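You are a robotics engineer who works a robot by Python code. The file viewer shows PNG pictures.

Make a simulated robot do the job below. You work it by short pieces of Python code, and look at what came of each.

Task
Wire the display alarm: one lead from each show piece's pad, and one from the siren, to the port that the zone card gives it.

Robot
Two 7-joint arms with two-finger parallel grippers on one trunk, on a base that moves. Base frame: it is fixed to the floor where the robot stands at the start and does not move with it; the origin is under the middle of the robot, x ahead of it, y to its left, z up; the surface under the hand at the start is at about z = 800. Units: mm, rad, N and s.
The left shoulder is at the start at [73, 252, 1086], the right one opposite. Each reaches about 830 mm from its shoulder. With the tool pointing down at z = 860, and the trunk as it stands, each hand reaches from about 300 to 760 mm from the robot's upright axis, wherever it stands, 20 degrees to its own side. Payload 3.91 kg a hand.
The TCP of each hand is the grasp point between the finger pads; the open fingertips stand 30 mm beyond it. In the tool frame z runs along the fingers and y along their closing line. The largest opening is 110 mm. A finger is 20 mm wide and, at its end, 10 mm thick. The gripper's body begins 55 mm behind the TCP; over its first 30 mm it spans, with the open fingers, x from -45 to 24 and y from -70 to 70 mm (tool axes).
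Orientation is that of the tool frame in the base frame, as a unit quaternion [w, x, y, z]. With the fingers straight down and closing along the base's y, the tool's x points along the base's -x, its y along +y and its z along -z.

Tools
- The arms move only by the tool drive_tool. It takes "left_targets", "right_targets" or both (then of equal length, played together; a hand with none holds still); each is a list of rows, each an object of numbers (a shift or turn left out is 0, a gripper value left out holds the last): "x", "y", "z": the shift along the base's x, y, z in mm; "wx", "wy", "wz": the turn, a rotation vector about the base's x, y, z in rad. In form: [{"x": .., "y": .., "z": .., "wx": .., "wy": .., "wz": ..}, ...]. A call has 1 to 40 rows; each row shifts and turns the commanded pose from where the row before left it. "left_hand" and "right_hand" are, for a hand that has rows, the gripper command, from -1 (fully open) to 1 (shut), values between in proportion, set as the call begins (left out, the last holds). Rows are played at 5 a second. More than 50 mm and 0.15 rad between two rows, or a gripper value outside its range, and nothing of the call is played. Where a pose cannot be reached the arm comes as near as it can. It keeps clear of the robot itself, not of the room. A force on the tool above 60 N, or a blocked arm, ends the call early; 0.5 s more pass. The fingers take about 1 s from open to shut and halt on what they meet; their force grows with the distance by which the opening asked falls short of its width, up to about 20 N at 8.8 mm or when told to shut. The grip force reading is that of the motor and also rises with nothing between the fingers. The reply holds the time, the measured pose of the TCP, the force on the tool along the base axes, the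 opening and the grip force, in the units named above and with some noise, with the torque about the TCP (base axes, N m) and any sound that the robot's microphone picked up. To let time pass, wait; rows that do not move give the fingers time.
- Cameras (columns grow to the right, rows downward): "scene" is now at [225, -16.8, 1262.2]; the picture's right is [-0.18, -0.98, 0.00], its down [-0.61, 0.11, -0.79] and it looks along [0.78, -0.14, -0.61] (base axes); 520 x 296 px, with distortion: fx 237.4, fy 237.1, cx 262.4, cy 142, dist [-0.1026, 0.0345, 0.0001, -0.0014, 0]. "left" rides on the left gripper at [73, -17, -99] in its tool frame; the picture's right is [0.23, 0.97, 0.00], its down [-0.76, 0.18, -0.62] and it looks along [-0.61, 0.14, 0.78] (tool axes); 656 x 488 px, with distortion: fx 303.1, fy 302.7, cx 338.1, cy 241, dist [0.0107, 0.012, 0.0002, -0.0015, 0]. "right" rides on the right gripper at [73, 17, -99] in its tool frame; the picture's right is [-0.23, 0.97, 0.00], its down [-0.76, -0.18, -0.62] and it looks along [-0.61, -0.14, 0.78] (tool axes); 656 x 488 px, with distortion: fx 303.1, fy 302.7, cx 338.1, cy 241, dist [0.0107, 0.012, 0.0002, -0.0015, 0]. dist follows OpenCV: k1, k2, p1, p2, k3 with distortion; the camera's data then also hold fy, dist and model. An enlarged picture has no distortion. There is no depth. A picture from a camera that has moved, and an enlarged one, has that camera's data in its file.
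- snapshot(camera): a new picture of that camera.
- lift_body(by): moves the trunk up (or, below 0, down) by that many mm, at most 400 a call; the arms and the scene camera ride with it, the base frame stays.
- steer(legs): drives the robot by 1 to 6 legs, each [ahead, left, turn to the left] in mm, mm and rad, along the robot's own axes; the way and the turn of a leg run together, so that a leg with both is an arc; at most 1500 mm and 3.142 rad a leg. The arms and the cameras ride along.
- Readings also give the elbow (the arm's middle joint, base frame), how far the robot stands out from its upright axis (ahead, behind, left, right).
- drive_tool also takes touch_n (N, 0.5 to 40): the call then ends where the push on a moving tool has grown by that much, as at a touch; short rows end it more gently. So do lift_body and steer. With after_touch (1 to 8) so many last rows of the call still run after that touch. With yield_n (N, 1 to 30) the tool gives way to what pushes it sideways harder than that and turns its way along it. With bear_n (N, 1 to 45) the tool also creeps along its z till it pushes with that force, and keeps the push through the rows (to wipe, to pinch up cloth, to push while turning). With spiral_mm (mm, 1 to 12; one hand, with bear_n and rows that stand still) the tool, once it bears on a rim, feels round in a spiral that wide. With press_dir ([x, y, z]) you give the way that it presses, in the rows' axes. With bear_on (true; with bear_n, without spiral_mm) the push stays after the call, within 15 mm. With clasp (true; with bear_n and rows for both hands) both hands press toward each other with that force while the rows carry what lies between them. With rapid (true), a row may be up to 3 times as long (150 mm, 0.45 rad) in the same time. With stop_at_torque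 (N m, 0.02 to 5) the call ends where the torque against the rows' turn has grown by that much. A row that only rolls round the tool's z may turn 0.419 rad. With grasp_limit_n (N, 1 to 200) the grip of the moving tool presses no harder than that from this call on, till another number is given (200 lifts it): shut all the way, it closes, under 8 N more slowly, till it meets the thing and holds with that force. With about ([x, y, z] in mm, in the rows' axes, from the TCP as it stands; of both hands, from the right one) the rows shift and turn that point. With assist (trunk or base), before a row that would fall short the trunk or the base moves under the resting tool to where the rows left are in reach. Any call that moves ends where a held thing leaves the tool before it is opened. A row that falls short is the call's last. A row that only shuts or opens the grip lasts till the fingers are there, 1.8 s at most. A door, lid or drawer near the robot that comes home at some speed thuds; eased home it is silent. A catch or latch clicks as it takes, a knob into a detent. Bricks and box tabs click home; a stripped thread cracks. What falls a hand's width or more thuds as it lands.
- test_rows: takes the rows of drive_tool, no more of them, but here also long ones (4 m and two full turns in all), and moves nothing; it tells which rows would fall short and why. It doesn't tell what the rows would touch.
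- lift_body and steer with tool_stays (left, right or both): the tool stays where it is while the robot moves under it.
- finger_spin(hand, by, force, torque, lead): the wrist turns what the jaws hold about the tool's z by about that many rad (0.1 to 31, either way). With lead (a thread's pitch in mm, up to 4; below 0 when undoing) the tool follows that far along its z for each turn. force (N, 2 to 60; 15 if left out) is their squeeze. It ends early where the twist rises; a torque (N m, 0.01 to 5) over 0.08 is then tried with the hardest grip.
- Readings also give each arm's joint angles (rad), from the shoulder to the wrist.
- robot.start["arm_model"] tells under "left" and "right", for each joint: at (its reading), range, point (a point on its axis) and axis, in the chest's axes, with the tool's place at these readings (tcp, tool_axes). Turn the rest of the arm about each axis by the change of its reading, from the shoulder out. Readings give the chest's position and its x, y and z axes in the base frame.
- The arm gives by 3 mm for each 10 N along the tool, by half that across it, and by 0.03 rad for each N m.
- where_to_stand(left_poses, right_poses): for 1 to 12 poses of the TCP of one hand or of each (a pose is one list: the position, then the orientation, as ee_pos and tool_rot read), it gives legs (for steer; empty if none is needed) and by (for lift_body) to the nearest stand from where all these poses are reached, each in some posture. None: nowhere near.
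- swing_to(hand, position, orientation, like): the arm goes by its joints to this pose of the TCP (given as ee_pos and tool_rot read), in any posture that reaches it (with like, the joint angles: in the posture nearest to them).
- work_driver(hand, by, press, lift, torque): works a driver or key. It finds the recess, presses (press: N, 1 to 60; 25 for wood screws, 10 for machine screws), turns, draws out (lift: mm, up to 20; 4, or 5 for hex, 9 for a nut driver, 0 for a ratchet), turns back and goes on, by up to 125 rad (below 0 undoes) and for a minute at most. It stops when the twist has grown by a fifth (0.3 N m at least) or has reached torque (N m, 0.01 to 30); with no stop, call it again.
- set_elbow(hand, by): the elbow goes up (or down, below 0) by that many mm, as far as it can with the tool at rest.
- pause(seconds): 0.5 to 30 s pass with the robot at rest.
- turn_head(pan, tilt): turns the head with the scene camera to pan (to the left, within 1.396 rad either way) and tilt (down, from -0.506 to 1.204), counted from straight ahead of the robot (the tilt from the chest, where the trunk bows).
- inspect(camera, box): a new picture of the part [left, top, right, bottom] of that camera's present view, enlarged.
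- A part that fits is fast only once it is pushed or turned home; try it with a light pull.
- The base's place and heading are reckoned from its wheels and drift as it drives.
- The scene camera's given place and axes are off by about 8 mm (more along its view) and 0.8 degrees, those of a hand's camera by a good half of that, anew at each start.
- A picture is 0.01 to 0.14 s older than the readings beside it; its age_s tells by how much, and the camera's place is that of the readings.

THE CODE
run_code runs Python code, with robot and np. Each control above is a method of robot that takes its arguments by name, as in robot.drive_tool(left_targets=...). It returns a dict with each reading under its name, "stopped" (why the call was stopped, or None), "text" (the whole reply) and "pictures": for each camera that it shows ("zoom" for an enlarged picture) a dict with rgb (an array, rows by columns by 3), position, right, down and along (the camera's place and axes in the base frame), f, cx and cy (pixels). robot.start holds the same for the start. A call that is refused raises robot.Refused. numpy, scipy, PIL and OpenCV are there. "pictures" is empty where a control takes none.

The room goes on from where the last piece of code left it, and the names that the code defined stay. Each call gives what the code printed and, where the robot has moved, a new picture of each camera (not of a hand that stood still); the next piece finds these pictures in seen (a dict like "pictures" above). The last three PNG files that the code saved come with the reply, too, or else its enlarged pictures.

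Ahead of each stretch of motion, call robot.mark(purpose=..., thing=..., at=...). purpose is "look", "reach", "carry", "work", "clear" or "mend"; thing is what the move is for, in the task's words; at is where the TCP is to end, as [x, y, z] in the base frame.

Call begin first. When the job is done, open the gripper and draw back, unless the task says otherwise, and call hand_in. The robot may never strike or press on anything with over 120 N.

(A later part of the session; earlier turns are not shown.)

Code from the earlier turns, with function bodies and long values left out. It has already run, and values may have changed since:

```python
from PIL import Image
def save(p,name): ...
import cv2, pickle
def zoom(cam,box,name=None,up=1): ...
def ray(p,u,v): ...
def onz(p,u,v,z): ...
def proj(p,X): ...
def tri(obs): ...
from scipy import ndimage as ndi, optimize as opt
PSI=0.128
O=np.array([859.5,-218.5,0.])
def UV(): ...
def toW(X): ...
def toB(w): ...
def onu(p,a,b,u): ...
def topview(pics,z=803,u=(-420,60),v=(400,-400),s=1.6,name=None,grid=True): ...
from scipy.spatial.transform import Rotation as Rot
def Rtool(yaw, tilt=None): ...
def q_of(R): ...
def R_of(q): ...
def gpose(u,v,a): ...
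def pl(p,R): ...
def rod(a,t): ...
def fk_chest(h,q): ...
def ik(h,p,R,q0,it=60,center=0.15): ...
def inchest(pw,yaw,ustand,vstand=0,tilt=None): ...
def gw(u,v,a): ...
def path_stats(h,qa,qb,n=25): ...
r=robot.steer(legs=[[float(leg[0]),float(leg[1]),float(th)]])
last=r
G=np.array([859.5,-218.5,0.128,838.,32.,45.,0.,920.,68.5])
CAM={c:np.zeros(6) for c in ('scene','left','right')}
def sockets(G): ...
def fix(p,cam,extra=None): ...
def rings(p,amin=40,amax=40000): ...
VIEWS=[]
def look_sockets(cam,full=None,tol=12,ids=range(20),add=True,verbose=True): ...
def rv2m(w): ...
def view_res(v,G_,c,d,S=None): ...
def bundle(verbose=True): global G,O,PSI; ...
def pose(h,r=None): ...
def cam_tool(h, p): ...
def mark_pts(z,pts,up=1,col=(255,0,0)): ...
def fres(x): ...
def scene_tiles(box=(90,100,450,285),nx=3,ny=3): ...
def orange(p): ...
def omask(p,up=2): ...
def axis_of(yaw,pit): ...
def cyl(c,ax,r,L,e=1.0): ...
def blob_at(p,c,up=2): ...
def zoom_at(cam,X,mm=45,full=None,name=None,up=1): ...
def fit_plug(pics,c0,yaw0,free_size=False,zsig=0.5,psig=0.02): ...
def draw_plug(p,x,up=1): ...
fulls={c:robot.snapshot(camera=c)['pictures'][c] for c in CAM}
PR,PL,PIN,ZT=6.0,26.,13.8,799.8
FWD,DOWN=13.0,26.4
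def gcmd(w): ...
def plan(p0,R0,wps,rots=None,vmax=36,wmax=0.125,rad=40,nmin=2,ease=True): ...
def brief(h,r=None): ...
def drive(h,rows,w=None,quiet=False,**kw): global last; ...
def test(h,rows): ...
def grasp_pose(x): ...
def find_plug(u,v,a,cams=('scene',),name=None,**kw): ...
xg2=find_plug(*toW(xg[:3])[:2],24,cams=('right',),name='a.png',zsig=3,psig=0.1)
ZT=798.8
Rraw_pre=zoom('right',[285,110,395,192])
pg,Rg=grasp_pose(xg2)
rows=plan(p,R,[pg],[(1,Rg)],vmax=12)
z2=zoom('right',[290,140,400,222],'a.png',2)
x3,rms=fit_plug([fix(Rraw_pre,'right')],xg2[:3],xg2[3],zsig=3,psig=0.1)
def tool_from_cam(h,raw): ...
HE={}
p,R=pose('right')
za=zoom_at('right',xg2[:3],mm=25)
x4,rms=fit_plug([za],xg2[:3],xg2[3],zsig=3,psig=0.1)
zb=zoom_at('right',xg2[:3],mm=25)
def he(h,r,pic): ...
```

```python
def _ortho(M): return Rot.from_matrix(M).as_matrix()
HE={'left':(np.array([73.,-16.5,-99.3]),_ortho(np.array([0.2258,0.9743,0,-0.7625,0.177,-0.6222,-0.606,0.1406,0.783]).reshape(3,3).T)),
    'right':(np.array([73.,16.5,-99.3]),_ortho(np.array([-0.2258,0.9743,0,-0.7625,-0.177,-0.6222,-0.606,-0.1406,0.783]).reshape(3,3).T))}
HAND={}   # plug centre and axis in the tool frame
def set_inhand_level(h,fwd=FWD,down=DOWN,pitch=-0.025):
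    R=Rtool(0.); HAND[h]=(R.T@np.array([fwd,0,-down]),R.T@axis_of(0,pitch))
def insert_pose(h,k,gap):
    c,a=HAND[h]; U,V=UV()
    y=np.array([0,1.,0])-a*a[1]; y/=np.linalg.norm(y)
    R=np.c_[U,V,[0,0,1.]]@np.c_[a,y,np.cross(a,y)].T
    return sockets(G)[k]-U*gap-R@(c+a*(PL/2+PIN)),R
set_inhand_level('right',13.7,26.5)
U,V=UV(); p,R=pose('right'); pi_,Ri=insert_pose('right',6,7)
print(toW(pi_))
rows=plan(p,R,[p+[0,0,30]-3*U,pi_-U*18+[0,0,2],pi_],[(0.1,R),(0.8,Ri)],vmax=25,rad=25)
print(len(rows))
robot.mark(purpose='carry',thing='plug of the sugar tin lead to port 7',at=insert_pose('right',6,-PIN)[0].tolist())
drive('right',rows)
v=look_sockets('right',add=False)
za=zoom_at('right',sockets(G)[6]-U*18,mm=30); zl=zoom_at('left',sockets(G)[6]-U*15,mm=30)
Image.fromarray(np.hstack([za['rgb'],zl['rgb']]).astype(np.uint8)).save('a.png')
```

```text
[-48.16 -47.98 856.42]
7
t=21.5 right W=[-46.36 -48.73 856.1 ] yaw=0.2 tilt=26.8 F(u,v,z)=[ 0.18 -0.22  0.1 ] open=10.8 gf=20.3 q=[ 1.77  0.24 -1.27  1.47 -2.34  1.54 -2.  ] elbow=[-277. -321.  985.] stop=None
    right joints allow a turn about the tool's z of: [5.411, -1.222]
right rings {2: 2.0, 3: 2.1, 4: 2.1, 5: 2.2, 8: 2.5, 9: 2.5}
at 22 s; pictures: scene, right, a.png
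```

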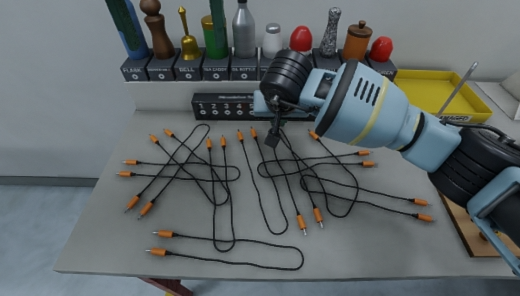

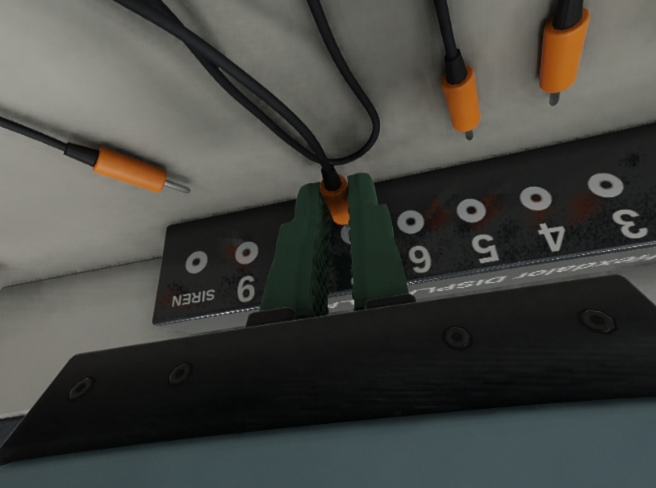

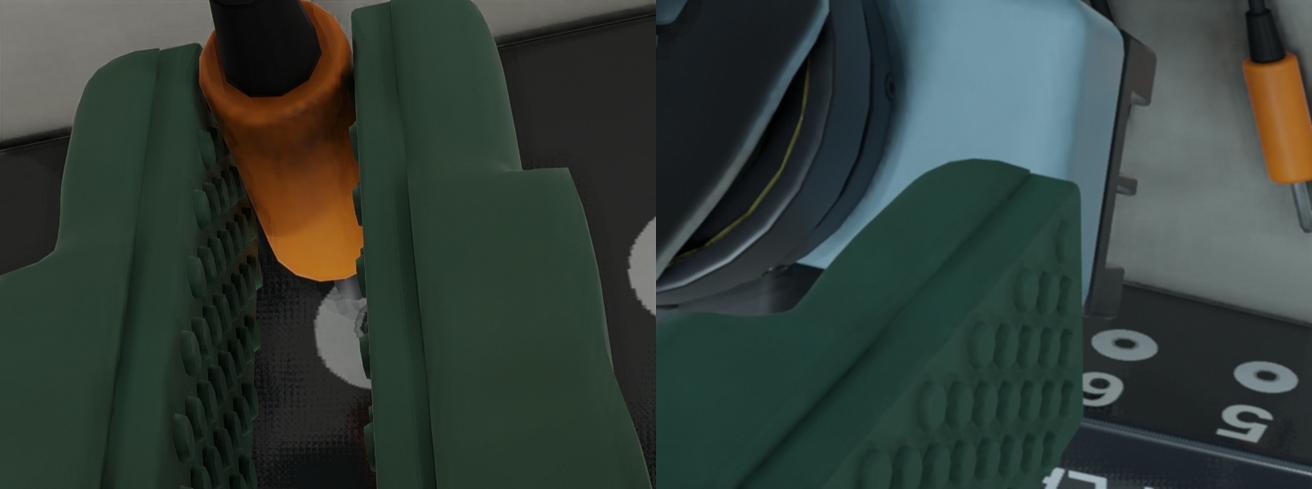

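```python
def hull_dist(P2,pts):
    H=cv2.convexHull(P2.astype(np.float32),returnPoints=False)[:,0]; Q=P2[H]; E=np.roll(Q,-1,0)-Q; L=np.linalg.norm(E,axis=1); k=L>1e-6
    N=np.c_[E[k,1],-E[k,0]]/L[k,None]; Q=Q[k]; N*=np.sign(((Q-Q.mean(0))*N).sum(1))[:,None]
    return (pts@N.T-(Q*N).sum(1)).max(1)
def in_tool(h,raw):
    q=dict(raw); t,Rt=HE[h]; q['position']=t; q['right'],q['down'],q['along']=Rt.T; return fix(q,h)
BOX={'right':[284,160,394,242],'left':[283,160,393,242]}
def fit_inhand(h,name=None,sig_ax=0.8,sig_z=0.8):
    raw=zoom(h,BOX[h]); p=in_tool(h,raw); c0,a0=HAND[h]; up=2
    im=cv2.GaussianBlur(cv2.resize(np.asarray(raw['rgb']).astype(np.float32),None,fx=up,fy=up,interpolation=cv2.INTER_CUBIC),(0,0),1.5)
    R_,G_,B_=im[...,0],im[...,1],im[...,2]; o=(R_-B_)/(R_+G_+B_+30)
    m=(o>0.27)&(G_<0.8*R_)&(R_>35); lab,n=ndi.label(m); px=(proj(p,c0+[0,0,0])[0]*up).astype(int)
    ar=ndi.sum(m,lab,range(1,n+1)); m=lab==(np.argmax(ar)+1)
    cs,_=cv2.findContours(m.astype(np.uint8),cv2.RETR_EXTERNAL,cv2.CHAIN_APPROX_NONE); C=max(cs,key=len)[:,0]
    green=ndi.binary_opening((G_>R_*1.28+2)&(G_>B_*1.05),iterations=2); dg=ndi.distance_transform_edt(~green)
    Rl=Rtool(0.).T   # level hand frame -> tool
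    l0=Rl.T@c0; al=Rl.T@a0
    pts=(C-(up-1)/2)/up
    rel=np.r_[cyl(c0-a0*(PL/2+0.5),a0,4.9,1,0.1),cyl(c0-a0*(PL/2+10),a0,3.6,1,0.1)]
    ok=(dg[C[:,1],C[:,0]]>7)&(hull_dist(proj(p,rel),pts)>0)
    use=pts[ok][::3]; sc=p['f']/((c0-p['position'])@p['along'])
    def f(x):
        P=proj(p,cyl(Rl@x[:3],Rl@axis_of(x[3],x[4]),PR,PL,1.3))
        d=(hull_dist(P,use)+0.5/up)/sc; d2=np.maximum(hull_dist(P,pts[::6]),0)/sc
        return np.r_[d/0.1/np.sqrt(8),d2/0.3/np.sqrt(8),(x[0]-l0[0])/sig_ax,x[1]/0.6,(x[2]-l0[2])/sig_z,x[3]/0.03,(x[4]-np.arcsin(al[2]))/0.1]
    s=opt.least_squares(f,np.r_[l0,0,np.arcsin(al[2])],loss='cauchy',f_scale=0.7,x_scale=[1,1,1,.03,.03]); x=s.x
    c,a=Rl@x[:3],Rl@axis_of(x[3],x[4])
    print('in hand',x[:3],np.degrees(x[3:]),'tip',x[:3]+axis_of(x[3],x[4])*(PL/2+PIN),'n',len(use),'med',round(float(np.median(np.abs(s.fun[:len(use)]))*0.1*np.sqrt(8)),3))
    out=np.clip(cv2.resize(np.asarray(raw['rgb']).astype(np.float32),None,fx=up,fy=up,interpolation=cv2.INTER_CUBIC)*1.4,0,255).astype(np.uint8)
    for P,col in ((cyl(c,a,PR,PL,1.3),(0,255,0)),(cyl(c+a*(PL/2+PIN/2),a,2,PIN,1.7),(255,0,0))):
        cv2.polylines(out,[cv2.convexHull((((proj(p,P)+.5)*up-.5)*8).astype(np.int32))],True,col,1,cv2.LINE_AA,3)
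    for q in use[::3]: cv2.circle(out,(int(q[0]*up),int(q[1]*up)),2,(0,0,255),-1)
    if name: Image.fromarray(out[100:,250:1050]).save(name)
    return c,a
def locate(h,v):
    """true tool pose (in the socket model's frame) from the rings of one view"""
    s=opt.least_squares(lambda d:np.r_[(view_res(v,G,CAM[h],d)[0]/0.08).ravel(),d/np.array([1.5,1.5,1.5,.002,.002,.002])],np.zeros(6),x_scale=[1,1,1,.002,.002,.002],loss='soft_l1')
    d=s.x; Rc=rv2m(d[3:])@v['R']; pos=v['pos']+v['R'].T@d[:3]
    t,Rt=HE[h]; R=_ortho(Rc.T@Rt.T); print('view corr',d[:3],np.degrees(d[3:]),'rms',round(float(np.sqrt((s.fun[:-6]**2).mean())*0.08),3),'n',len(v['ids']))
    return pos-R@t,R
SIGV=np.array([.8,.8,.8,.0015,.0015,.0015]); VIEWS.append(v); bundle()
c,a=fit_inhand('right','a.png')
pt,Rt_=locate('right',v); print('tool',toW(pt),'reading',toW(pose('right')[0]))
print('tip-socket',toW(pt+Rt_@(c+a*(PL/2+PIN)))-toW(sockets(G)[6]),'axis',toW(O+Rt_@a))
T1=scene_tiles(); _=topview(T1,z=803,name='b.png')
```

```text
G [861.16, -213.163, 0.109, 830.003, 32.004, 40.059, 0.015, 914.023, 69.04] 
 sd [0.658, 0.577, 0.002, 0.603, 0.028, 0.228, 0.062, 0.638, 0.069]
scene [-4.53  2.24 -3.68] [ 0.33 -0.34 -0.21] sd [1.3  2.23 1.12] [0.23 0.12 0.12]
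left [-1.96  4.23  5.36] [-0.28  0.13  0.19] sd [0.38 0.47 0.47] [0.16 0.12 0.11]
right [ 1.48 -2.32  7.17] [-0.   -0.12 -0.03] sd [0.37 0.44 0.46] [0.15 0.12 0.07]
rms/view [0.02, 0.03, 0.03, 0.02, 0.03] chi 0.15
in hand [ 20.17   0.48 -31.18] [-0.12  7.23] tip [ 46.76   0.42 -27.8 ] n 374 med 0.13
view corr [-1.3   0.32 -0.2 ] [-0.   -0.02 -0.02] rms 0.025 n 6
tool [-47.73 -51.02 855.06] reading [-46.83 -49.76 856.1 ]
tip-socket [-0.19 -2.42 -1.39] axis [ 0.99 -0.    0.15]
at 22 s; pictures: a.png, b.png
```

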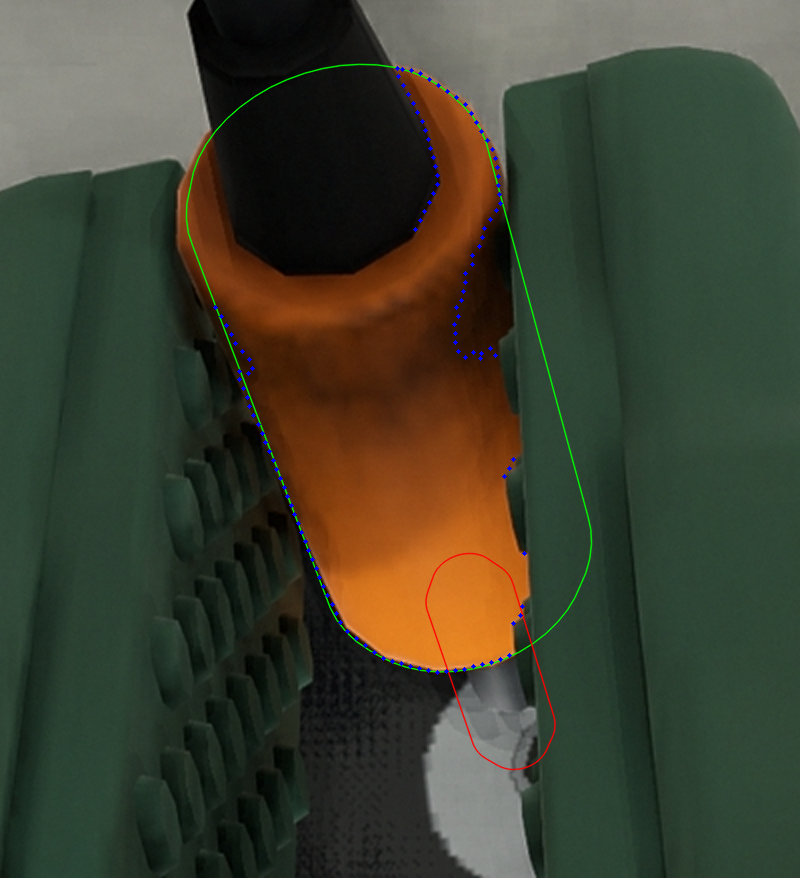

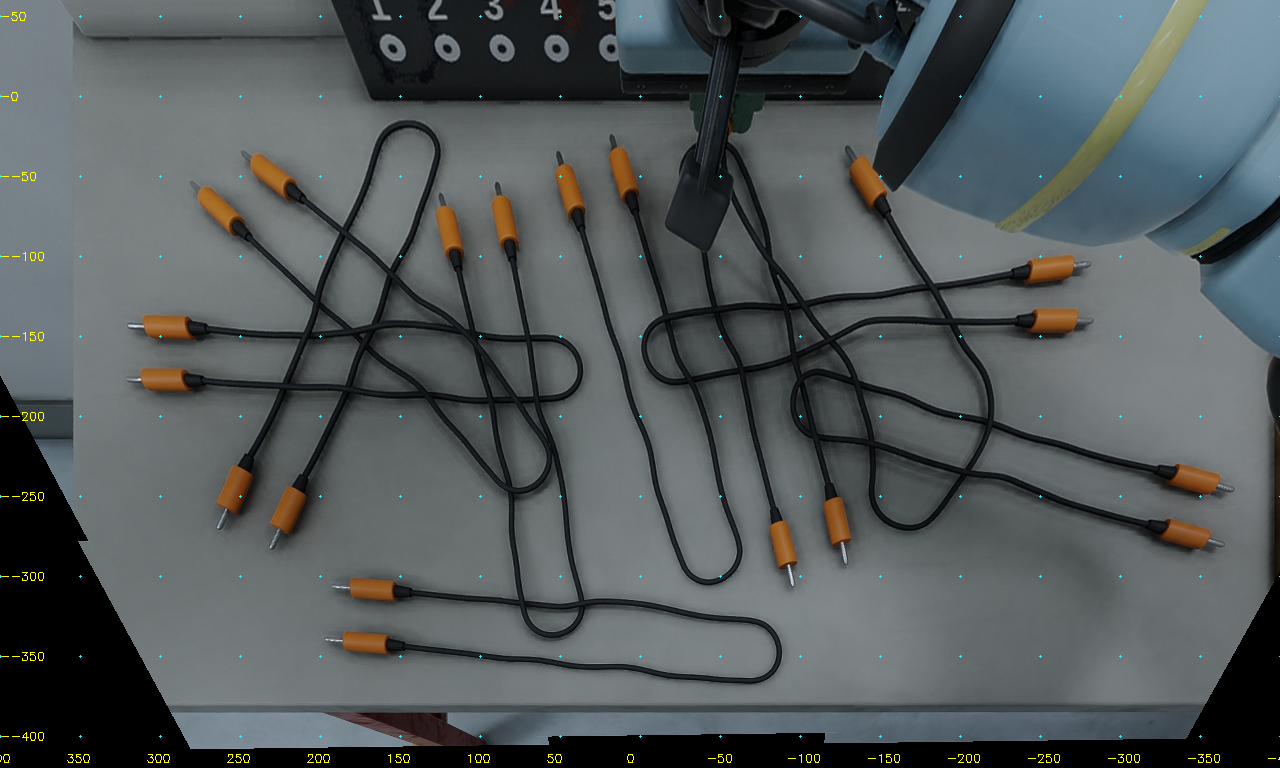

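```python
def fit_inhand(h,name=None,sig_ax=0.8,sig_z=0.8,raw=None):
    raw=zoom(h,BOX[h]) if raw is None else raw; p=in_tool(h,raw); c0,a0=HAND[h]; up=2
    big=cv2.resize(np.asarray(raw['rgb']).astype(np.float32),None,fx=up,fy=up,interpolation=cv2.INTER_CUBIC); im=cv2.GaussianBlur(big,(0,0),1.5)
    R_,G_,B_=im[...,0],im[...,1],im[...,2]; o=(R_-B_)/(R_+G_+B_+12)
    m=(o>0.3)&(G_<0.68*R_)&(R_>18)
    roi=np.zeros(m.shape,np.uint8); cv2.fillConvexPoly(roi,cv2.convexHull((proj(p,cyl(c0,a0,PR+2.5,PL+8))*up).astype(np.int32)),1)
    m=ndi.binary_opening(m&(roi>0),iterations=2); lab,n=ndi.label(m)
    ar=ndi.sum(m,lab,range(1,n+1)); m=np.isin(lab,np.nonzero(ar>0.02*ar.max())[0]+1)
    cs,_=cv2.findContours(m.astype(np.uint8),cv2.RETR_EXTERNAL,cv2.CHAIN_APPROX_NONE); C=np.concatenate([c_[:,0] for c_ in cs])
    Rl=Rtool(0.).T; l0=Rl.T@c0; al=Rl.T@a0
    pts=(C-(up-1)/2)/up; ok=hull_dist(pts,pts)>-0.8; use=pts[ok]
    # move each point to the steepest fall of (R-B) along the outward normal
    Hh=cv2.convexHull(pts.astype(np.float32))[:,0]; e=1e-2
    nrm=np.c_[hull_dist(pts,use+[1.5,0])-hull_dist(pts,use-[1.5,0]),hull_dist(pts,use+[0,1.5])-hull_dist(pts,use-[0,1.5])]; nrm/=np.linalg.norm(nrm,axis=1)[:,None]+1e-9
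    ss=np.linspace(-4,4,33); Q=(use[:,None]+nrm[:,None]*ss[None,:,None])*up+(up-1)/2
    prof=ndi.map_coordinates(R_-B_,[Q[...,1],Q[...,0]],order=1,mode='nearest'); g=np.maximum(-np.gradient(prof,axis=1),0)**3
    use=use+nrm*((g*ss).sum(1)/(g.sum(1)+1e-9))[:,None]
    sc=p['f']/((c0-p['position'])@p['along'])
    # the finger on the camera's side hides the front half of that flank
    s_=1 if h=='right' else -1; side=s_*(proj(p,c0+[0,1,0])[0]-proj(p,c0)[0]); side/=np.linalg.norm(side)
    hid=(nrm@side>0.45)&(use[:,1]>proj(p,c0-a0*PL/2)[0][1]+0.5*sc)
    use=use[~hid][::3]
    def f(x):
        P=proj(p,cyl(Rl@x[:3],Rl@axis_of(x[3],x[4]),PR,PL,1.3)); d=hull_dist(P,use)/sc/0.08
        d=np.where(d<0,-np.sqrt(2*np.log1p(d*d/2)),d/(1+d*d/9)**0.25)
        return np.r_[d/np.sqrt(10),(x[0]-l0[0])/sig_ax,x[1]/0.7,(x[2]-l0[2])/sig_z,x[3]/0.02,(x[4]-np.arcsin(al[2]))/0.08]
    s=opt.least_squares(f,np.r_[l0,0,np.arcsin(al[2])],x_scale=[1,1,1,.03,.03]); x=s.x
    c,a=Rl@x[:3],Rl@axis_of(x[3],x[4])
    print('in hand',x[:3],np.degrees(x[3:]),'tip',x[:3]+axis_of(x[3],x[4])*(PL/2+PIN),'n',len(use),'med',round(float(np.median(np.abs(s.fun[:len(use)]))*0.08*np.sqrt(10)),3))
    out=np.clip(big*1.4,0,255).astype(np.uint8)
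    for P,col in ((cyl(c,a,PR,PL,1.3),(0,255,0)),(cyl(c+a*(PL/2+PIN/2),a,1.9,PIN,1.7),(255,0,0))):
        cv2.polylines(out,[cv2.convexHull((((proj(p,P)+.5)*up-.5)*8).astype(np.int32))],True,col,1,cv2.LINE_AA,3)
    for q in use[::3]: cv2.circle(out,(int(q[0]*up+.5),int(q[1]*up+.5)),2,(0,0,255),-1)
    global INH; INH=out[100:,300:1000]
    if name: Image.fromarray(INH).save(name)
    return c,a
c,a=fit_inhand('right','a.png')
print('tip-socket',toW(pt+Rt_@(c+a*(PL/2+PIN)))-toW(sockets(G)[6]),'axis',toW(O+Rt_@a))
c_,a_=fit_inhand('right',sig_ax=5,sig_z=5)
```

```text
in hand [ 14.2    1.42 -27.  ] [0.5  2.52] tip [ 40.97   1.66 -25.82] n 206 med 0.031
tip-socket [-6.03 -1.19  0.44] axis [1.   0.01 0.07]
in hand [ 14.82   1.32 -27.46] [0.53 3.1 ] tip [ 41.58   1.56 -26.01] n 196 med 0.031
at 22 s; pictures: a.png
```

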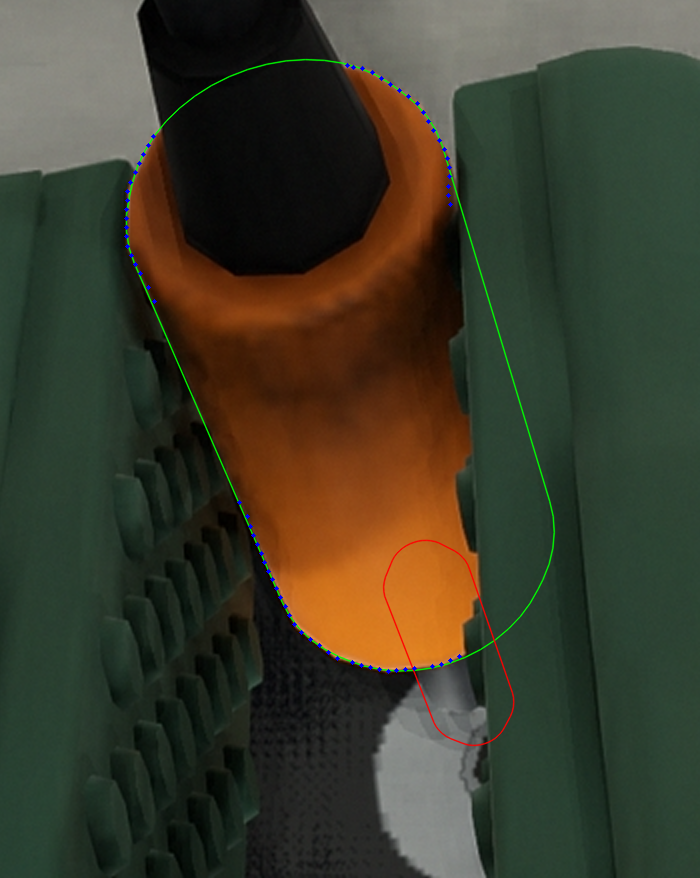

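```python
HE['right']=(np.array([72.65,14.48,-99.67]),HE['right'][1]); HE['left']=(np.array([73.96,-15.61,-98.39]),HE['left'][1])
def aim(h,k,name=None,add=True,dp=-0.008):
    v=look_sockets(h,add=add,verbose=False)
    c,a=fit_inhand(h,name)
    a=Rot.from_rotvec([0,-dp,0]).apply(a) if dp else a
    pt,Rt_=locate(h,v); tip=pt+Rt_@(c+a*(PL/2+PIN)); ax=Rt_@a; U,V=UV()
    print('tip-socket',toW(tip)-toW(sockets(G)[k]),'axis yaw,pitch',np.degrees([np.arcsin(ax@V),np.arcsin(ax[2])]),'tool-reading',toW(pt)-toW(pose(h)[0]))
    return dict(c=c,a=a,p=pt,R=Rt_,tip=tip,ax=ax)
def rows_to(A,k,depth,step=2.0,gap=2.5,level=True):
    """rows that put the tip on the socket's axis at 'gap' before it, then straight in to 'depth'"""
    U,V=UV(); S=sockets(G)[k]; w=np.cross(A['ax'],U) if level else np.zeros(3); dR=Rot.from_rotvec(w)
    g0=(S-A['tip'])@U; gap=min(gap,g0); off=A['tip']-A['p']
    d=(S-U*gap-dR.apply(off))-A['p']; n=2 if np.linalg.norm(d)<8 else 3
    rows=[dict(zip(('x','y','z','wx','wy','wz'),map(float,np.r_[d/n,w/n]))) for i in range(n)]
    m=int(np.ceil((gap+depth)/step)); rows+=[dict(zip('xyz',map(float,U*(gap+depth)/m))) for i in range(m)]
    return rows
A=aim('right',6,add=False)
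print(Rot.from_rotvec([0,0.008,0]).apply(A['a']),A['a'])
robot.mark(purpose='work',thing='plug of the sugar tin lead into port 7',at=insert_pose('right',6,-PIN)[0].tolist())
drive('right',rows_to(A,6,6.0,step=1.5),touch_n=5)
A2=aim('right',6,'a.png',add=False)
```

```text
in hand [ 14.2   -0.57 -26.4 ] [0.5  2.39] tip [ 40.98  -0.33 -25.28] n 198 med 0.028
view corr [-1.32  0.32 -0.19] [-0.   -0.03 -0.01] rms 0.025 n 6
tip-socket [-6.17 -1.16  0.28] axis yaw,pitch [0.56 3.59] tool-reading [-1.04  0.75 -1.52]
[-0.92  0.01  0.4 ] [-0.92  0.01  0.39]
t=23.4 right W=[-34.11 -48.43 859.2 ] yaw=-0.7 tilt=23.3 F(u,v,z)=[-3.44 -0.23  1.6 ] open=10.8 gf=20.0 q=[ 1.8   0.2  -1.26  1.35 -2.29  1.55 -2.06] elbow=[-273. -305.  992.] stop=None
    right joints allow a turn about the tool's z of: [5.411, -1.047]
in hand [ 13.92  -0.52 -26.19] [0.47 2.43] tip [ 40.69  -0.3  -25.05] n 158 med 0.029
view corr [-0.42 -0.1  -0.24] [ 0.   -0.03  0.09] rms 0.025 n 6
tip-socket [4.59 0.38 0.87] axis yaw,pitch [-0.17  0.39] tool-reading [-1.28  1.5  -1.94]
at 24 s; pictures: scene, right, a.png
```

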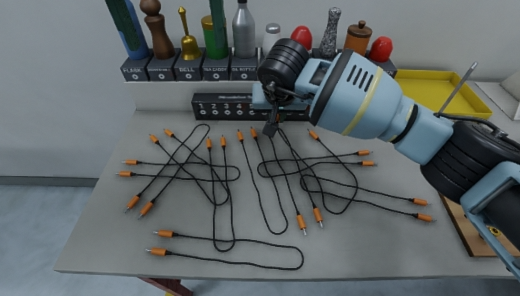

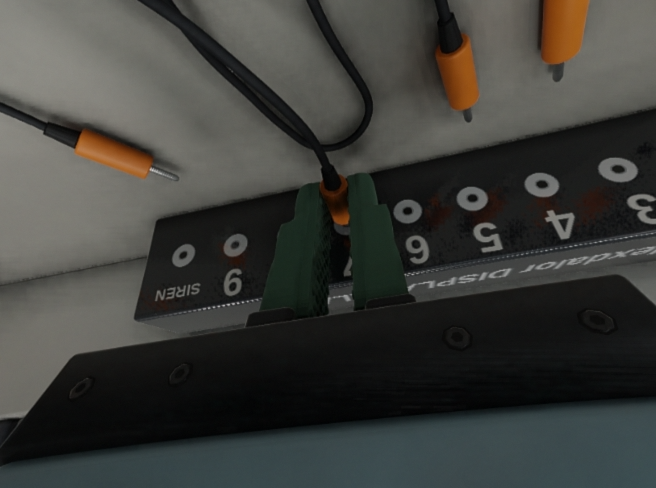

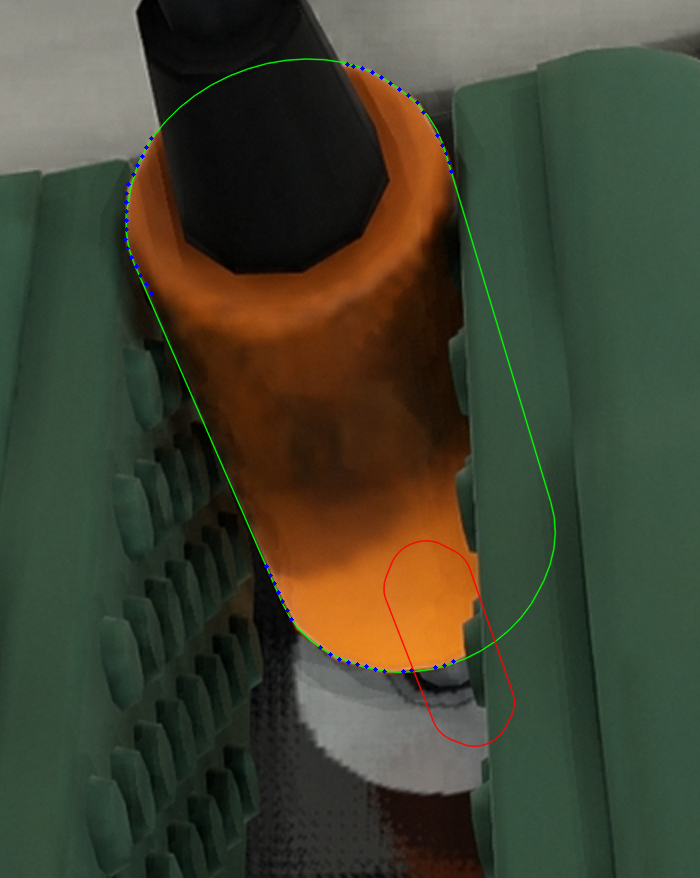

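```python
def along(mm,n,dz=0.):
    U,V=UV(); return [dict(zip('xyz',map(float,(U*mm+[0,0,dz])/n))) for i in range(n)]
drive('right',along(11.5,7),touch_n=10)
A3=aim('right',6,'a.png',add=False)
```

```text
t=25.7 right W=[-30.62 -48.71 857.9 ] yaw=-0.6 tilt=22.8 F(u,v,z)=[-2.92  0.02  1.2 ] open=10.8 gf=19.9 q=[ 1.81  0.18 -1.26  1.31 -2.27  1.54 -2.08] elbow=[-274. -302.  997.] stop=stopped in row 7 (right hand): the force on the tool changed by as much as was asked; the commanded pose now lies on the row's line, as far along as the tool got
    right joints allow a turn about the tool's z of: [5.411, -1.047] | stopped in row 7 (right hand): the force on the tool changed by as much as was asked; the commanded pose now lies on the row's line, as far along as the tool got
in hand [ 14.04  -0.55 -26.3 ] [0.52 2.65] tip [ 40.81  -0.3  -25.06] n 172 med 0.03
view corr [-1.64  0.05  0.18] [0.01 0.01 0.09] rms 0.022 n 6
tip-socket [10.11  0.31  0.77] axis yaw,pitch [-0.05 -0.13] tool-reading [ 0.97  1.72 -0.23]
at 26 s; pictures: scene, right, a.png
```

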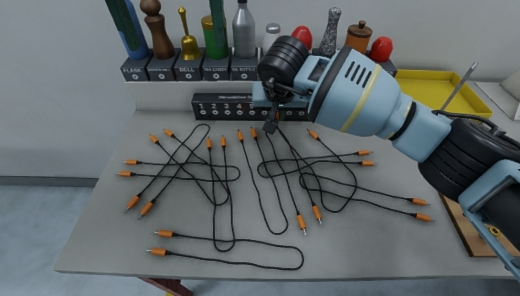

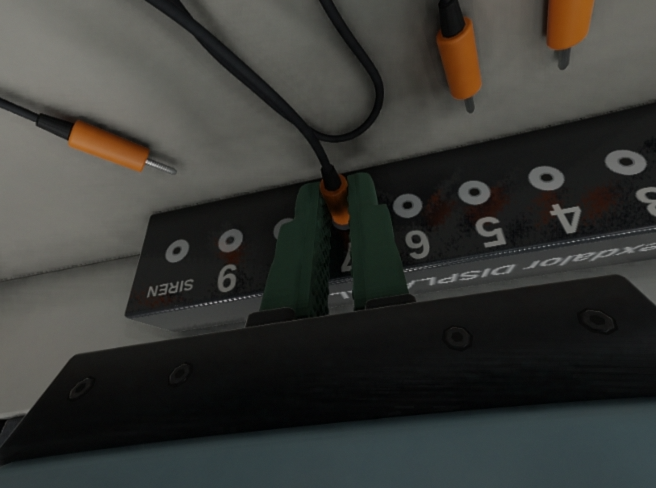

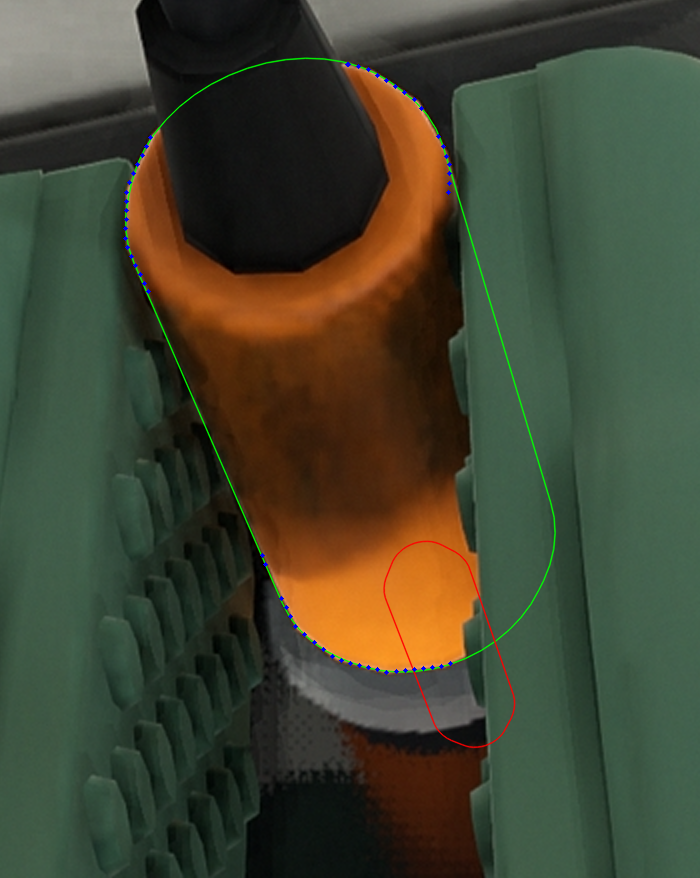

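```python
drive('right',[dict(x=0.)]*4,bear_n=18,press_dir=[float(x) for x in U]); print(last['text'])
A4=aim('right',6,'a.png',add=False)
```

```text
t=26.8 right W=[-26.36 -49.37 858.9 ] yaw=-0.7 tilt=22.5 F(u,v,z)=[-11.81  -2.23   0.6 ] open=10.8 gf=19.3 q=[ 1.81  0.18 -1.26  1.29 -2.27  1.54 -2.09] elbow=[-272. -299.  994.] stop=None
    right joints allow a turn about the tool's z of: [5.411, -1.047] | heard: snap
t: 26.8
left_ee_pos: [702.5, -124.2, 1119.2]
left_tool_rot: [0.002, -0.065, 0.998, 0.0]
left_ft_force: [0.2, -0.1, -0.5]
left_mean force: [0.0, 0.26, -0.13]
left_moment: [0.03, 0.02, -0.01]
left_opening: 110.3
left_grip_force: 0.0
left_joint angles: [2.419, 0.412, -1.339, 1.428, -1.323, 1.953, -2.042]
left_elbow: [518.4, 94.2, 1189.5]
right_ee_pos: [840.3, -265.1, 858.9]
right_tool_rot: [0.195, -0.048, 0.98, 0.007]
right_ft_force: [-11.5, -3.5, 0.6]
right_mean force: [-11.05, -3.5, 0.9]
right_moment: [-0.09, 0.27, -0.07]
right_opening: 10.8
right_grip_force: 19.3
right_joint angles: [1.813, 0.176, -1.258, 1.288, -2.269, 1.538, -2.094]
right_elbow: [622.9, -539.9, 994.1]
right joints allow a turn about the tool's z of: [5.411, -1.047]
trunk travel left (down, up): [-348.0, 166.0]
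robot x, y, heading: [195.6, -309.8, 0.129]
stands out: [666.0, 307.0, 432.0, 357.0]
chest position: [251.2, -303.2, 1094.2]
chest axes: [[0.8517, 0.1102, -0.5123], [-0.1282, 0.9917, 0.0002], [0.5081, 0.0655, 0.8588]]
head pan, tilt: [0.0, 0.852]
heard: snap
in hand [ 13.8   -0.37 -24.32] [ 2.06 16.34] tip [ 39.5    0.56 -16.78] n 164 med 0.067
view corr [-0.16  1.09 -0.01] [ 0.01 -0.07  0.04] rms 0.022 n 6
tip-socket [12.18  1.19  8.96] axis yaw,pitch [ 1.39 13.52] tool-reading [-0.29  2.49 -1.33]
at 27 s; pictures: scene, right, a.png
```

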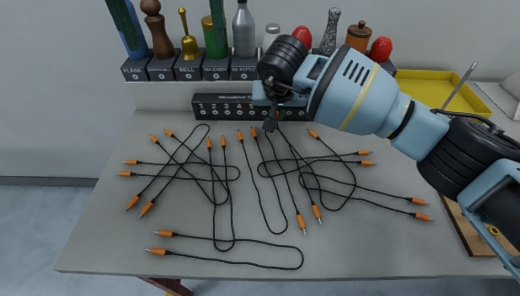

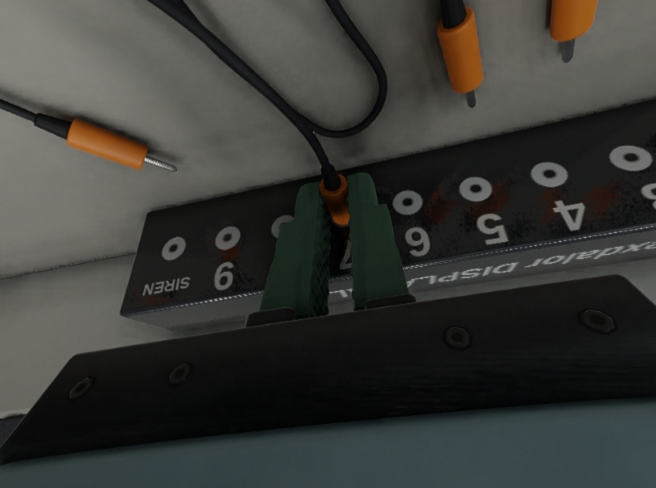

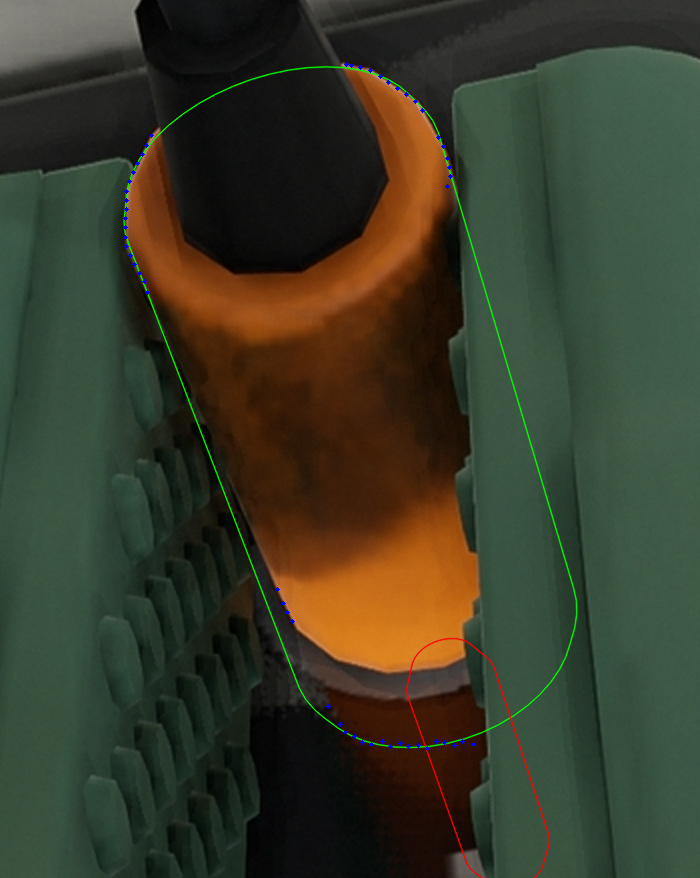

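```python
drive('right',along(-3.2,2)+[dict(x=0.)]*2); print(last['right_mean force'])
v=look_sockets('right',add=False,verbose=False); pt,Rt_=locate('right',v)
print('tip-socket',toW(pt+Rt_@(A3['c']+A3['a']*(PL/2+PIN)))-toW(sockets(G)[6]), 'before',toW(A4['p']+A4['R']@(A3['c']+A3['a']*(PL/2+PIN)))-toW(sockets(G)[6]))
xg=find_plug(-55,-143,30,cams=('scene','right'),name='a.png')
```

```text
t=27.8 right W=[-26.49 -49.56 858.5 ] yaw=-0.6 tilt=23.1 F(u,v,z)=[-2.41  0.06 -0.1 ] open=10.8 gf=19.7 q=[ 1.81  0.18 -1.26  1.3  -2.28  1.53 -2.09] elbow=[-271. -303.  997.] stop=None
    right joints allow a turn about the tool's z of: [5.411, -1.047]
[-3.0, -0.81, 0.05]
view corr [-0.88 -1.16  0.06] [-0.01  0.04  0.01] rms 0.021 n 6
tip-socket [13.17  0.26  0.67] before [13.09  0.3   0.64]
plug [ -49.71 -141.28  804.19] [37.31 -0.44] [0.28, 0.36]
at 28 s; pictures: scene, a.png
```

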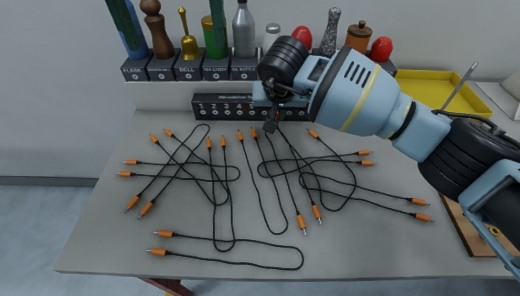

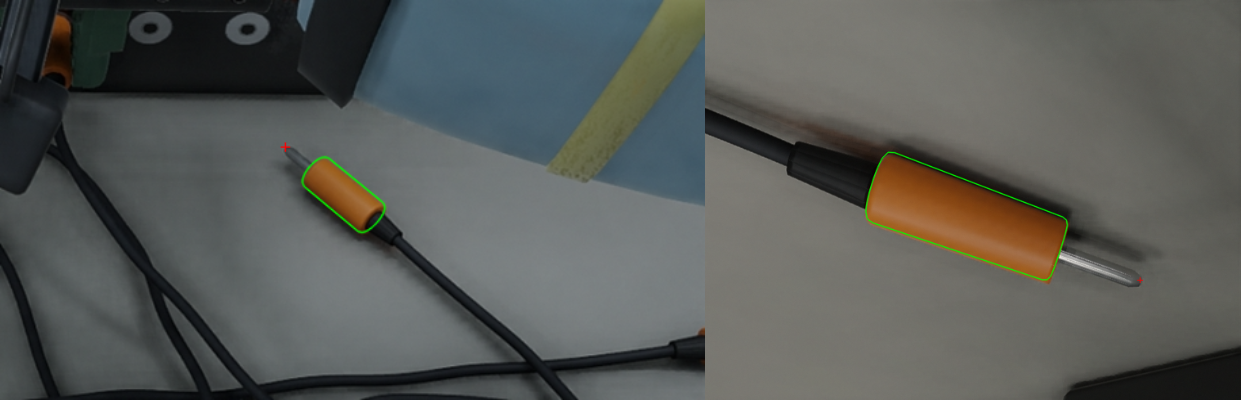

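```python
def now(h,v=None,quiet=True):
    v=look_sockets(h,add=False,verbose=False) if v is None else v
    if len(v['ids'])>=2:
        import io,contextlib
        with contextlib.redirect_stdout(io.StringIO()): pt,Rt_=locate(h,v)
        return pt,Rt_
    t,Rt=HE[h]; R=_ortho(v['R'].T@Rt.T); return (v['pos']-R@t+pose(h)[0])/2,R
def release(h,thing,w=22):
    robot.mark(purpose='clear',thing=thing,at=(pose(h)[0]+[0,0,25]).tolist())
    drive(h,[dict(x=0.)],w=w,quiet=True)
def reach(h,x,thing,first=(),zc=None,back=10,rot=(0.12,0.8),w=22,dry=False,**kw):
    p,R=now(h); pg,Rg=grasp_pose(x); d=axis_of(x[3],0)
    zc=pg[2]+50 if zc is None else zc
    wps=[np.array(f,float) for f in first]+[np.r_[(pg-back*d)[:2],zc],pg+[0,0,14],pg]
    rows=plan(p,R,wps,[(rot[0],R),(rot[1],Rg)] if rot[0]>0 else [(rot[1],Rg)],**kw)
    if dry: print(len(rows)); return test(h,rows)
    robot.mark(purpose='reach',thing=thing,at=pg.tolist())
    drive(h,rows,w=w); print('aim',toW(pg))
def see_open(h,name=None):
    """the plug between the open fingers, in the level hand frame"""
    raw=zoom(h,[BOX[h][0]-10,BOX[h][1]-10,BOX[h][2]+10,BOX[h][3]+5]); p=in_tool(h,raw); Rl=Rtool(0.)
    q=dict(p); q['position']=Rl@p['position']+[0,0,ZT+PR+DOWN]
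    for k in ('right','down','along'): q[k]=Rl@p[k]
    o=fit_plug([q],np.array([FWD,0,ZT+PR]),0.,zsig=1.2,psig=0.03)
    if o is None: print('no plug seen'); return None
    x,rms=o; l=x[:3]-[0,0,ZT+PR+DOWN]; print('between fingers',l,np.degrees(x[3:]),rms)
    global OPN; OPN=draw_plug(q,x)
    if name: Image.fromarray(OPN).save(name)
    return l,x[3],x[4]
drive('right',along(-2.2,1)+[dict(x=0.)]*2); print(last['right_mean force'])
pt,Rt_=now('right'); print('tip-socket',toW(pt+Rt_@(A3['c']+A3['a']*(PL/2+PIN)))-toW(sockets(G)[6]))
release('right','plug in port 7')
p,R=now('right')
reach('right',xg,'other plug of the sugar tin lead',first=[p+[0,0,30]-12*U],zc=882,back=8,rad=25,vmax=28)
o=see_open('right','a.png')
```

```text
t=28.5 right W=[-26.59 -49.55 858.5 ] yaw=-0.5 tilt=23.2 F(u,v,z)=[ 2.49  0.73 -2.3 ] open=10.8 gf=20.2 q=[ 1.81  0.19 -1.26  1.31 -2.28  1.53 -2.08] elbow=[-272. -303.  994.] stop=None
    right joints allow a turn about the tool's z of: [5.411, -1.047]
[1.05, 0.58, -2.3]
tip-socket [13.18  0.27  0.7 ]
t=31.8 right W=[ -58.18 -149.31  831.2 ] yaw=37.0 tilt=24.6 F(u,v,z)=[ 0.69 -0.18 -0.6 ] open=22.0 gf=0.0 q=[ 1.71  0.6  -1.23  1.62 -2.04  1.28 -2.81] elbow=[-321. -434.  976.] stop=None
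    right joints allow a turn about the tool's z of: [6.283, -0.175]
aim [ -60.05 -149.16  831.2 ]
between fingers [ 10.34   1.27 -25.94] [0.89 0.75] [0.2]
at 32 s; pictures: scene, right, a.png
```

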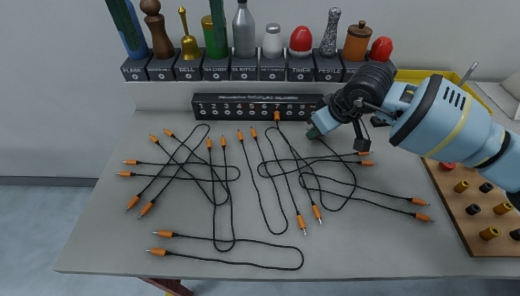

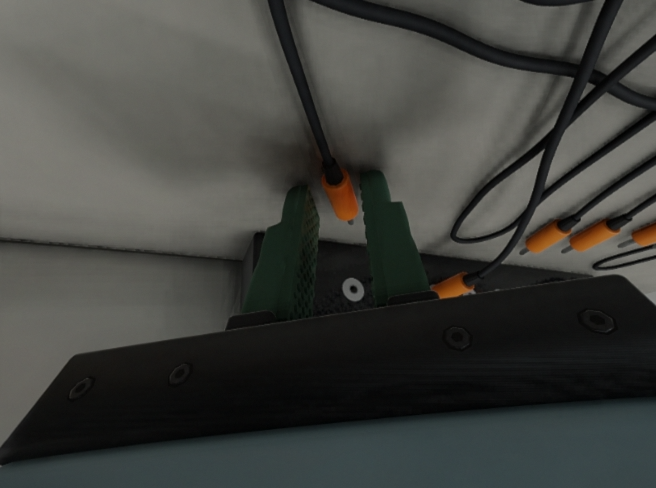

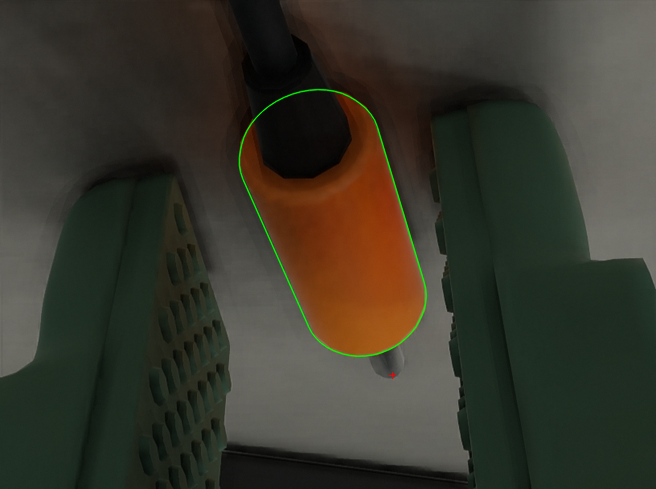

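```python
BIAS=np.array([1.0,0.,-0.68])  # the outline fit reads this much too near the camera (level hand frame)
def close(h,o):
    drive(h,[dict(x=0.)],w=0)
    set_inhand_level(h,o[0][0],-o[0][2],0.03)
def carry(h,k,thing,first=(),gap=8.,rot=(0.1,0.8),last_leg=20,up=0.,dry=False,**kw):
    p,R=now(h); pi_,Ri=insert_pose(h,k,gap+1); U,V=UV()
    wps=[p+np.array(f,float) for f in first]+[pi_-U*last_leg+[0,0,up],pi_]
    rows=plan(p,R,wps,[(rot[0],R),(rot[1],Ri)] if rot[0]>0 else [(rot[1],Ri)],**kw)
    if dry: print(len(rows)); return test(h,rows)
    robot.mark(purpose='carry',thing=thing,at=insert_pose(h,k,-PIN)[0].tolist())
    drive(h,rows); print('aim',toW(pi_))
_fit0=fit_inhand
def aim(h,k,name='a.png',add=True):
    v=look_sockets(h,add=False,verbose=False)
    if add and len(v['ids'])>=2: VIEWS.append(v)
    c,a=fit_inhand(h,name); c=c+Rtool(0.).T@BIAS
    if len(v['ids'])>=1: pt,Rt_=locate(h,v)
    else: pt,Rt_=now(h,v); print('NO RINGS')
    tip=pt+Rt_@(c+a*(PL/2+PIN)); ax=Rt_@a; U,V=UV()
    print('tip-socket',toW(tip)-toW(sockets(G)[k]),'axis yaw,pitch',np.degrees([np.arcsin(ax@V),np.arcsin(ax[2])]),'rings',v['ids'].tolist())
    return dict(c=c,a=a,p=pt,R=Rt_,tip=tip,ax=ax,n=len(v['ids']))
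close('right',o)
carry('right',18,"other plug to the sugar tin's pad",first=[[0,0,45]],vmax=28)
A=aim('right',18)
```

```text
t=32.4 right W=[ -58.17 -149.21  831.2 ] yaw=37.0 tilt=24.6 F(u,v,z)=[-0.33  0.64  0.3 ] open=10.6 gf=20.0 q=[ 1.71  0.6  -1.23  1.62 -2.04  1.28 -2.81] elbow=[-321. -434.  976.] stop=None
    right joints allow a turn about the tool's z of: [6.283, -0.175]
t=34.8 right W=[  -6.81 -241.92  940.4 ] yaw=0.3 tilt=23.5 F(u,v,z)=[-0.08  0.21 -0.3 ] open=10.6 gf=20.3 q=[ 1.9   0.62 -1.15  1.48 -2.06  1.56 -2.37] elbow=[-310. -443. 1037.] stop=None
    right joints allow a turn about the tool's z of: [5.76, -0.698]
aim [  -5.3  -241.63  940.26]
in hand [ 10.94  -0.51 -26.5 ] [0.6  2.97] tip [ 37.7   -0.23 -25.12] n 175 med 0.033
view corr [-1.63  0.33  0.06] [0.01 0.04 0.09] rms 0.03 n 5
tip-socket [-9.31  0.33 -0.64] axis yaw,pitch [0.92 1.51] rings [8, 9, 16, 17, 19]
at 35 s; pictures: scene, right, a.png
```

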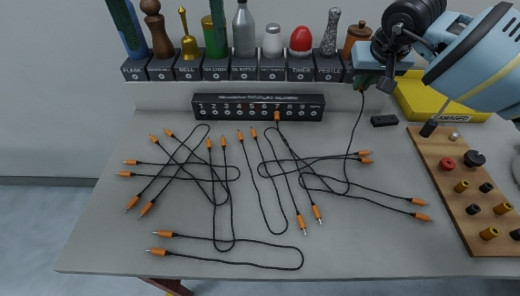

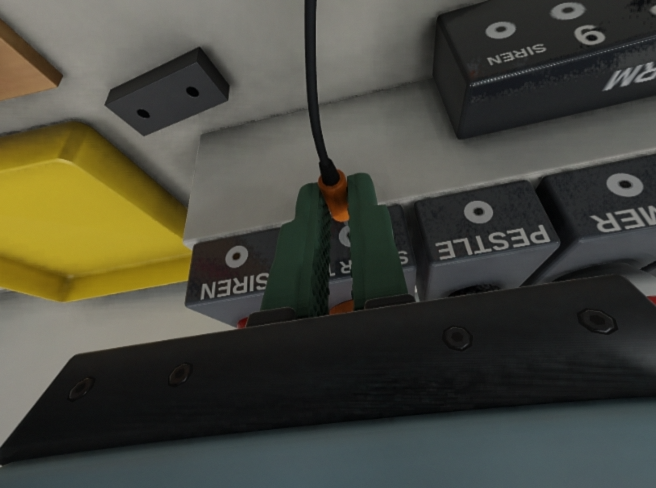

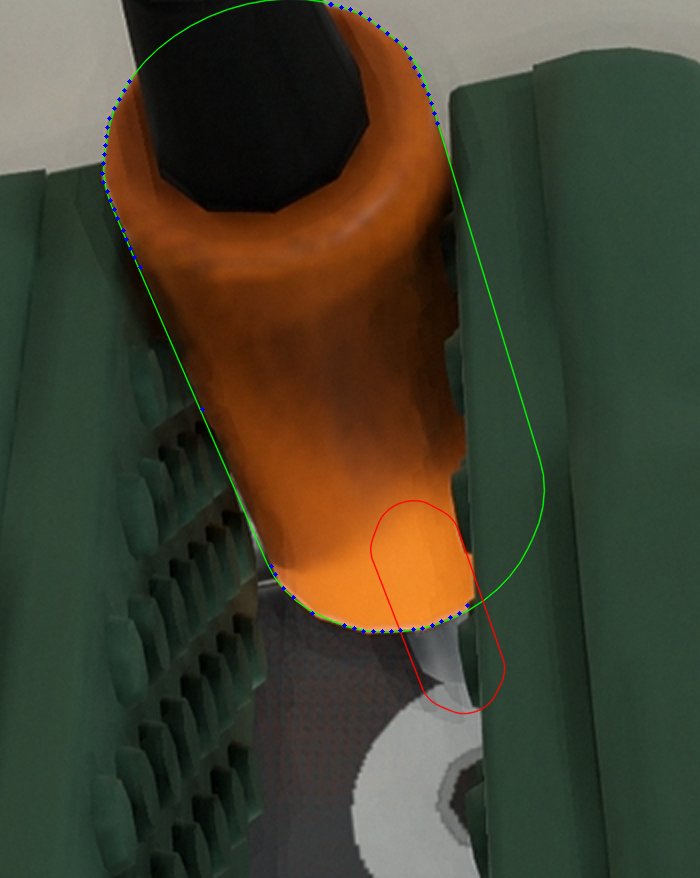

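```python
def tip_now(h,A,k):
    v=look_sockets(h,add=False,verbose=False); pt,Rt_=now(h,v)
    d=toW(pt+Rt_@(A['c']+A['a']*(PL/2+PIN)))-toW(sockets(G)[k]); print('tip-socket',d,'rings',len(v['ids'])); return d
def push(h,A,k,thing,depth=19.5,touch=22):
    robot.mark(purpose='work',thing=thing,at=insert_pose(h,k,-PIN)[0].tolist())
    r=drive(h,rows_to(A,k,depth,step=2.8),touch_n=touch); d=tip_now(h,A,k)
    return 'snap' in r['text'],d
def tug(h,A,k):
    U,V=UV(); F=-np.array(last[h+'_ft_force'])@U
    drive(h,along(-(max(F,0)+3.5)*0.36,2)+[dict(x=0.)]*2,quiet=True); print('pull',round(float(np.array(last[h+'_mean force'])@U),1),'N',[l for l in last['text'].split('\n') if 'heard' in l])
    return tip_now(h,A,k)
snap,d=push('right',A,18,"plug into the sugar tin's pad")
if snap and d[0]>12.5: tug('right',A,18)
T1=scene_tiles(); _=topview(T1,z=803,name='b.png')
```

```text
t=37.4 right W=[  18.83 -242.91  942.7 ] yaw=-1.0 tilt=21.1 F(u,v,z)=[-12.37   0.04   0.5 ] open=10.6 gf=19.7 q=[ 1.94  0.54 -1.16  1.29 -2.05  1.56 -2.44] elbow=[-294. -417. 1045.] stop=None
    right joints allow a turn about the tool's z of: [5.76, -0.524] | heard: snap
tip-socket [15.09  0.21 -0.46] rings 2
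pull 2.1 N []
tip-socket [15.07  0.17 -0.38] rings 2
at 38 s; pictures: scene, right, b.png
```

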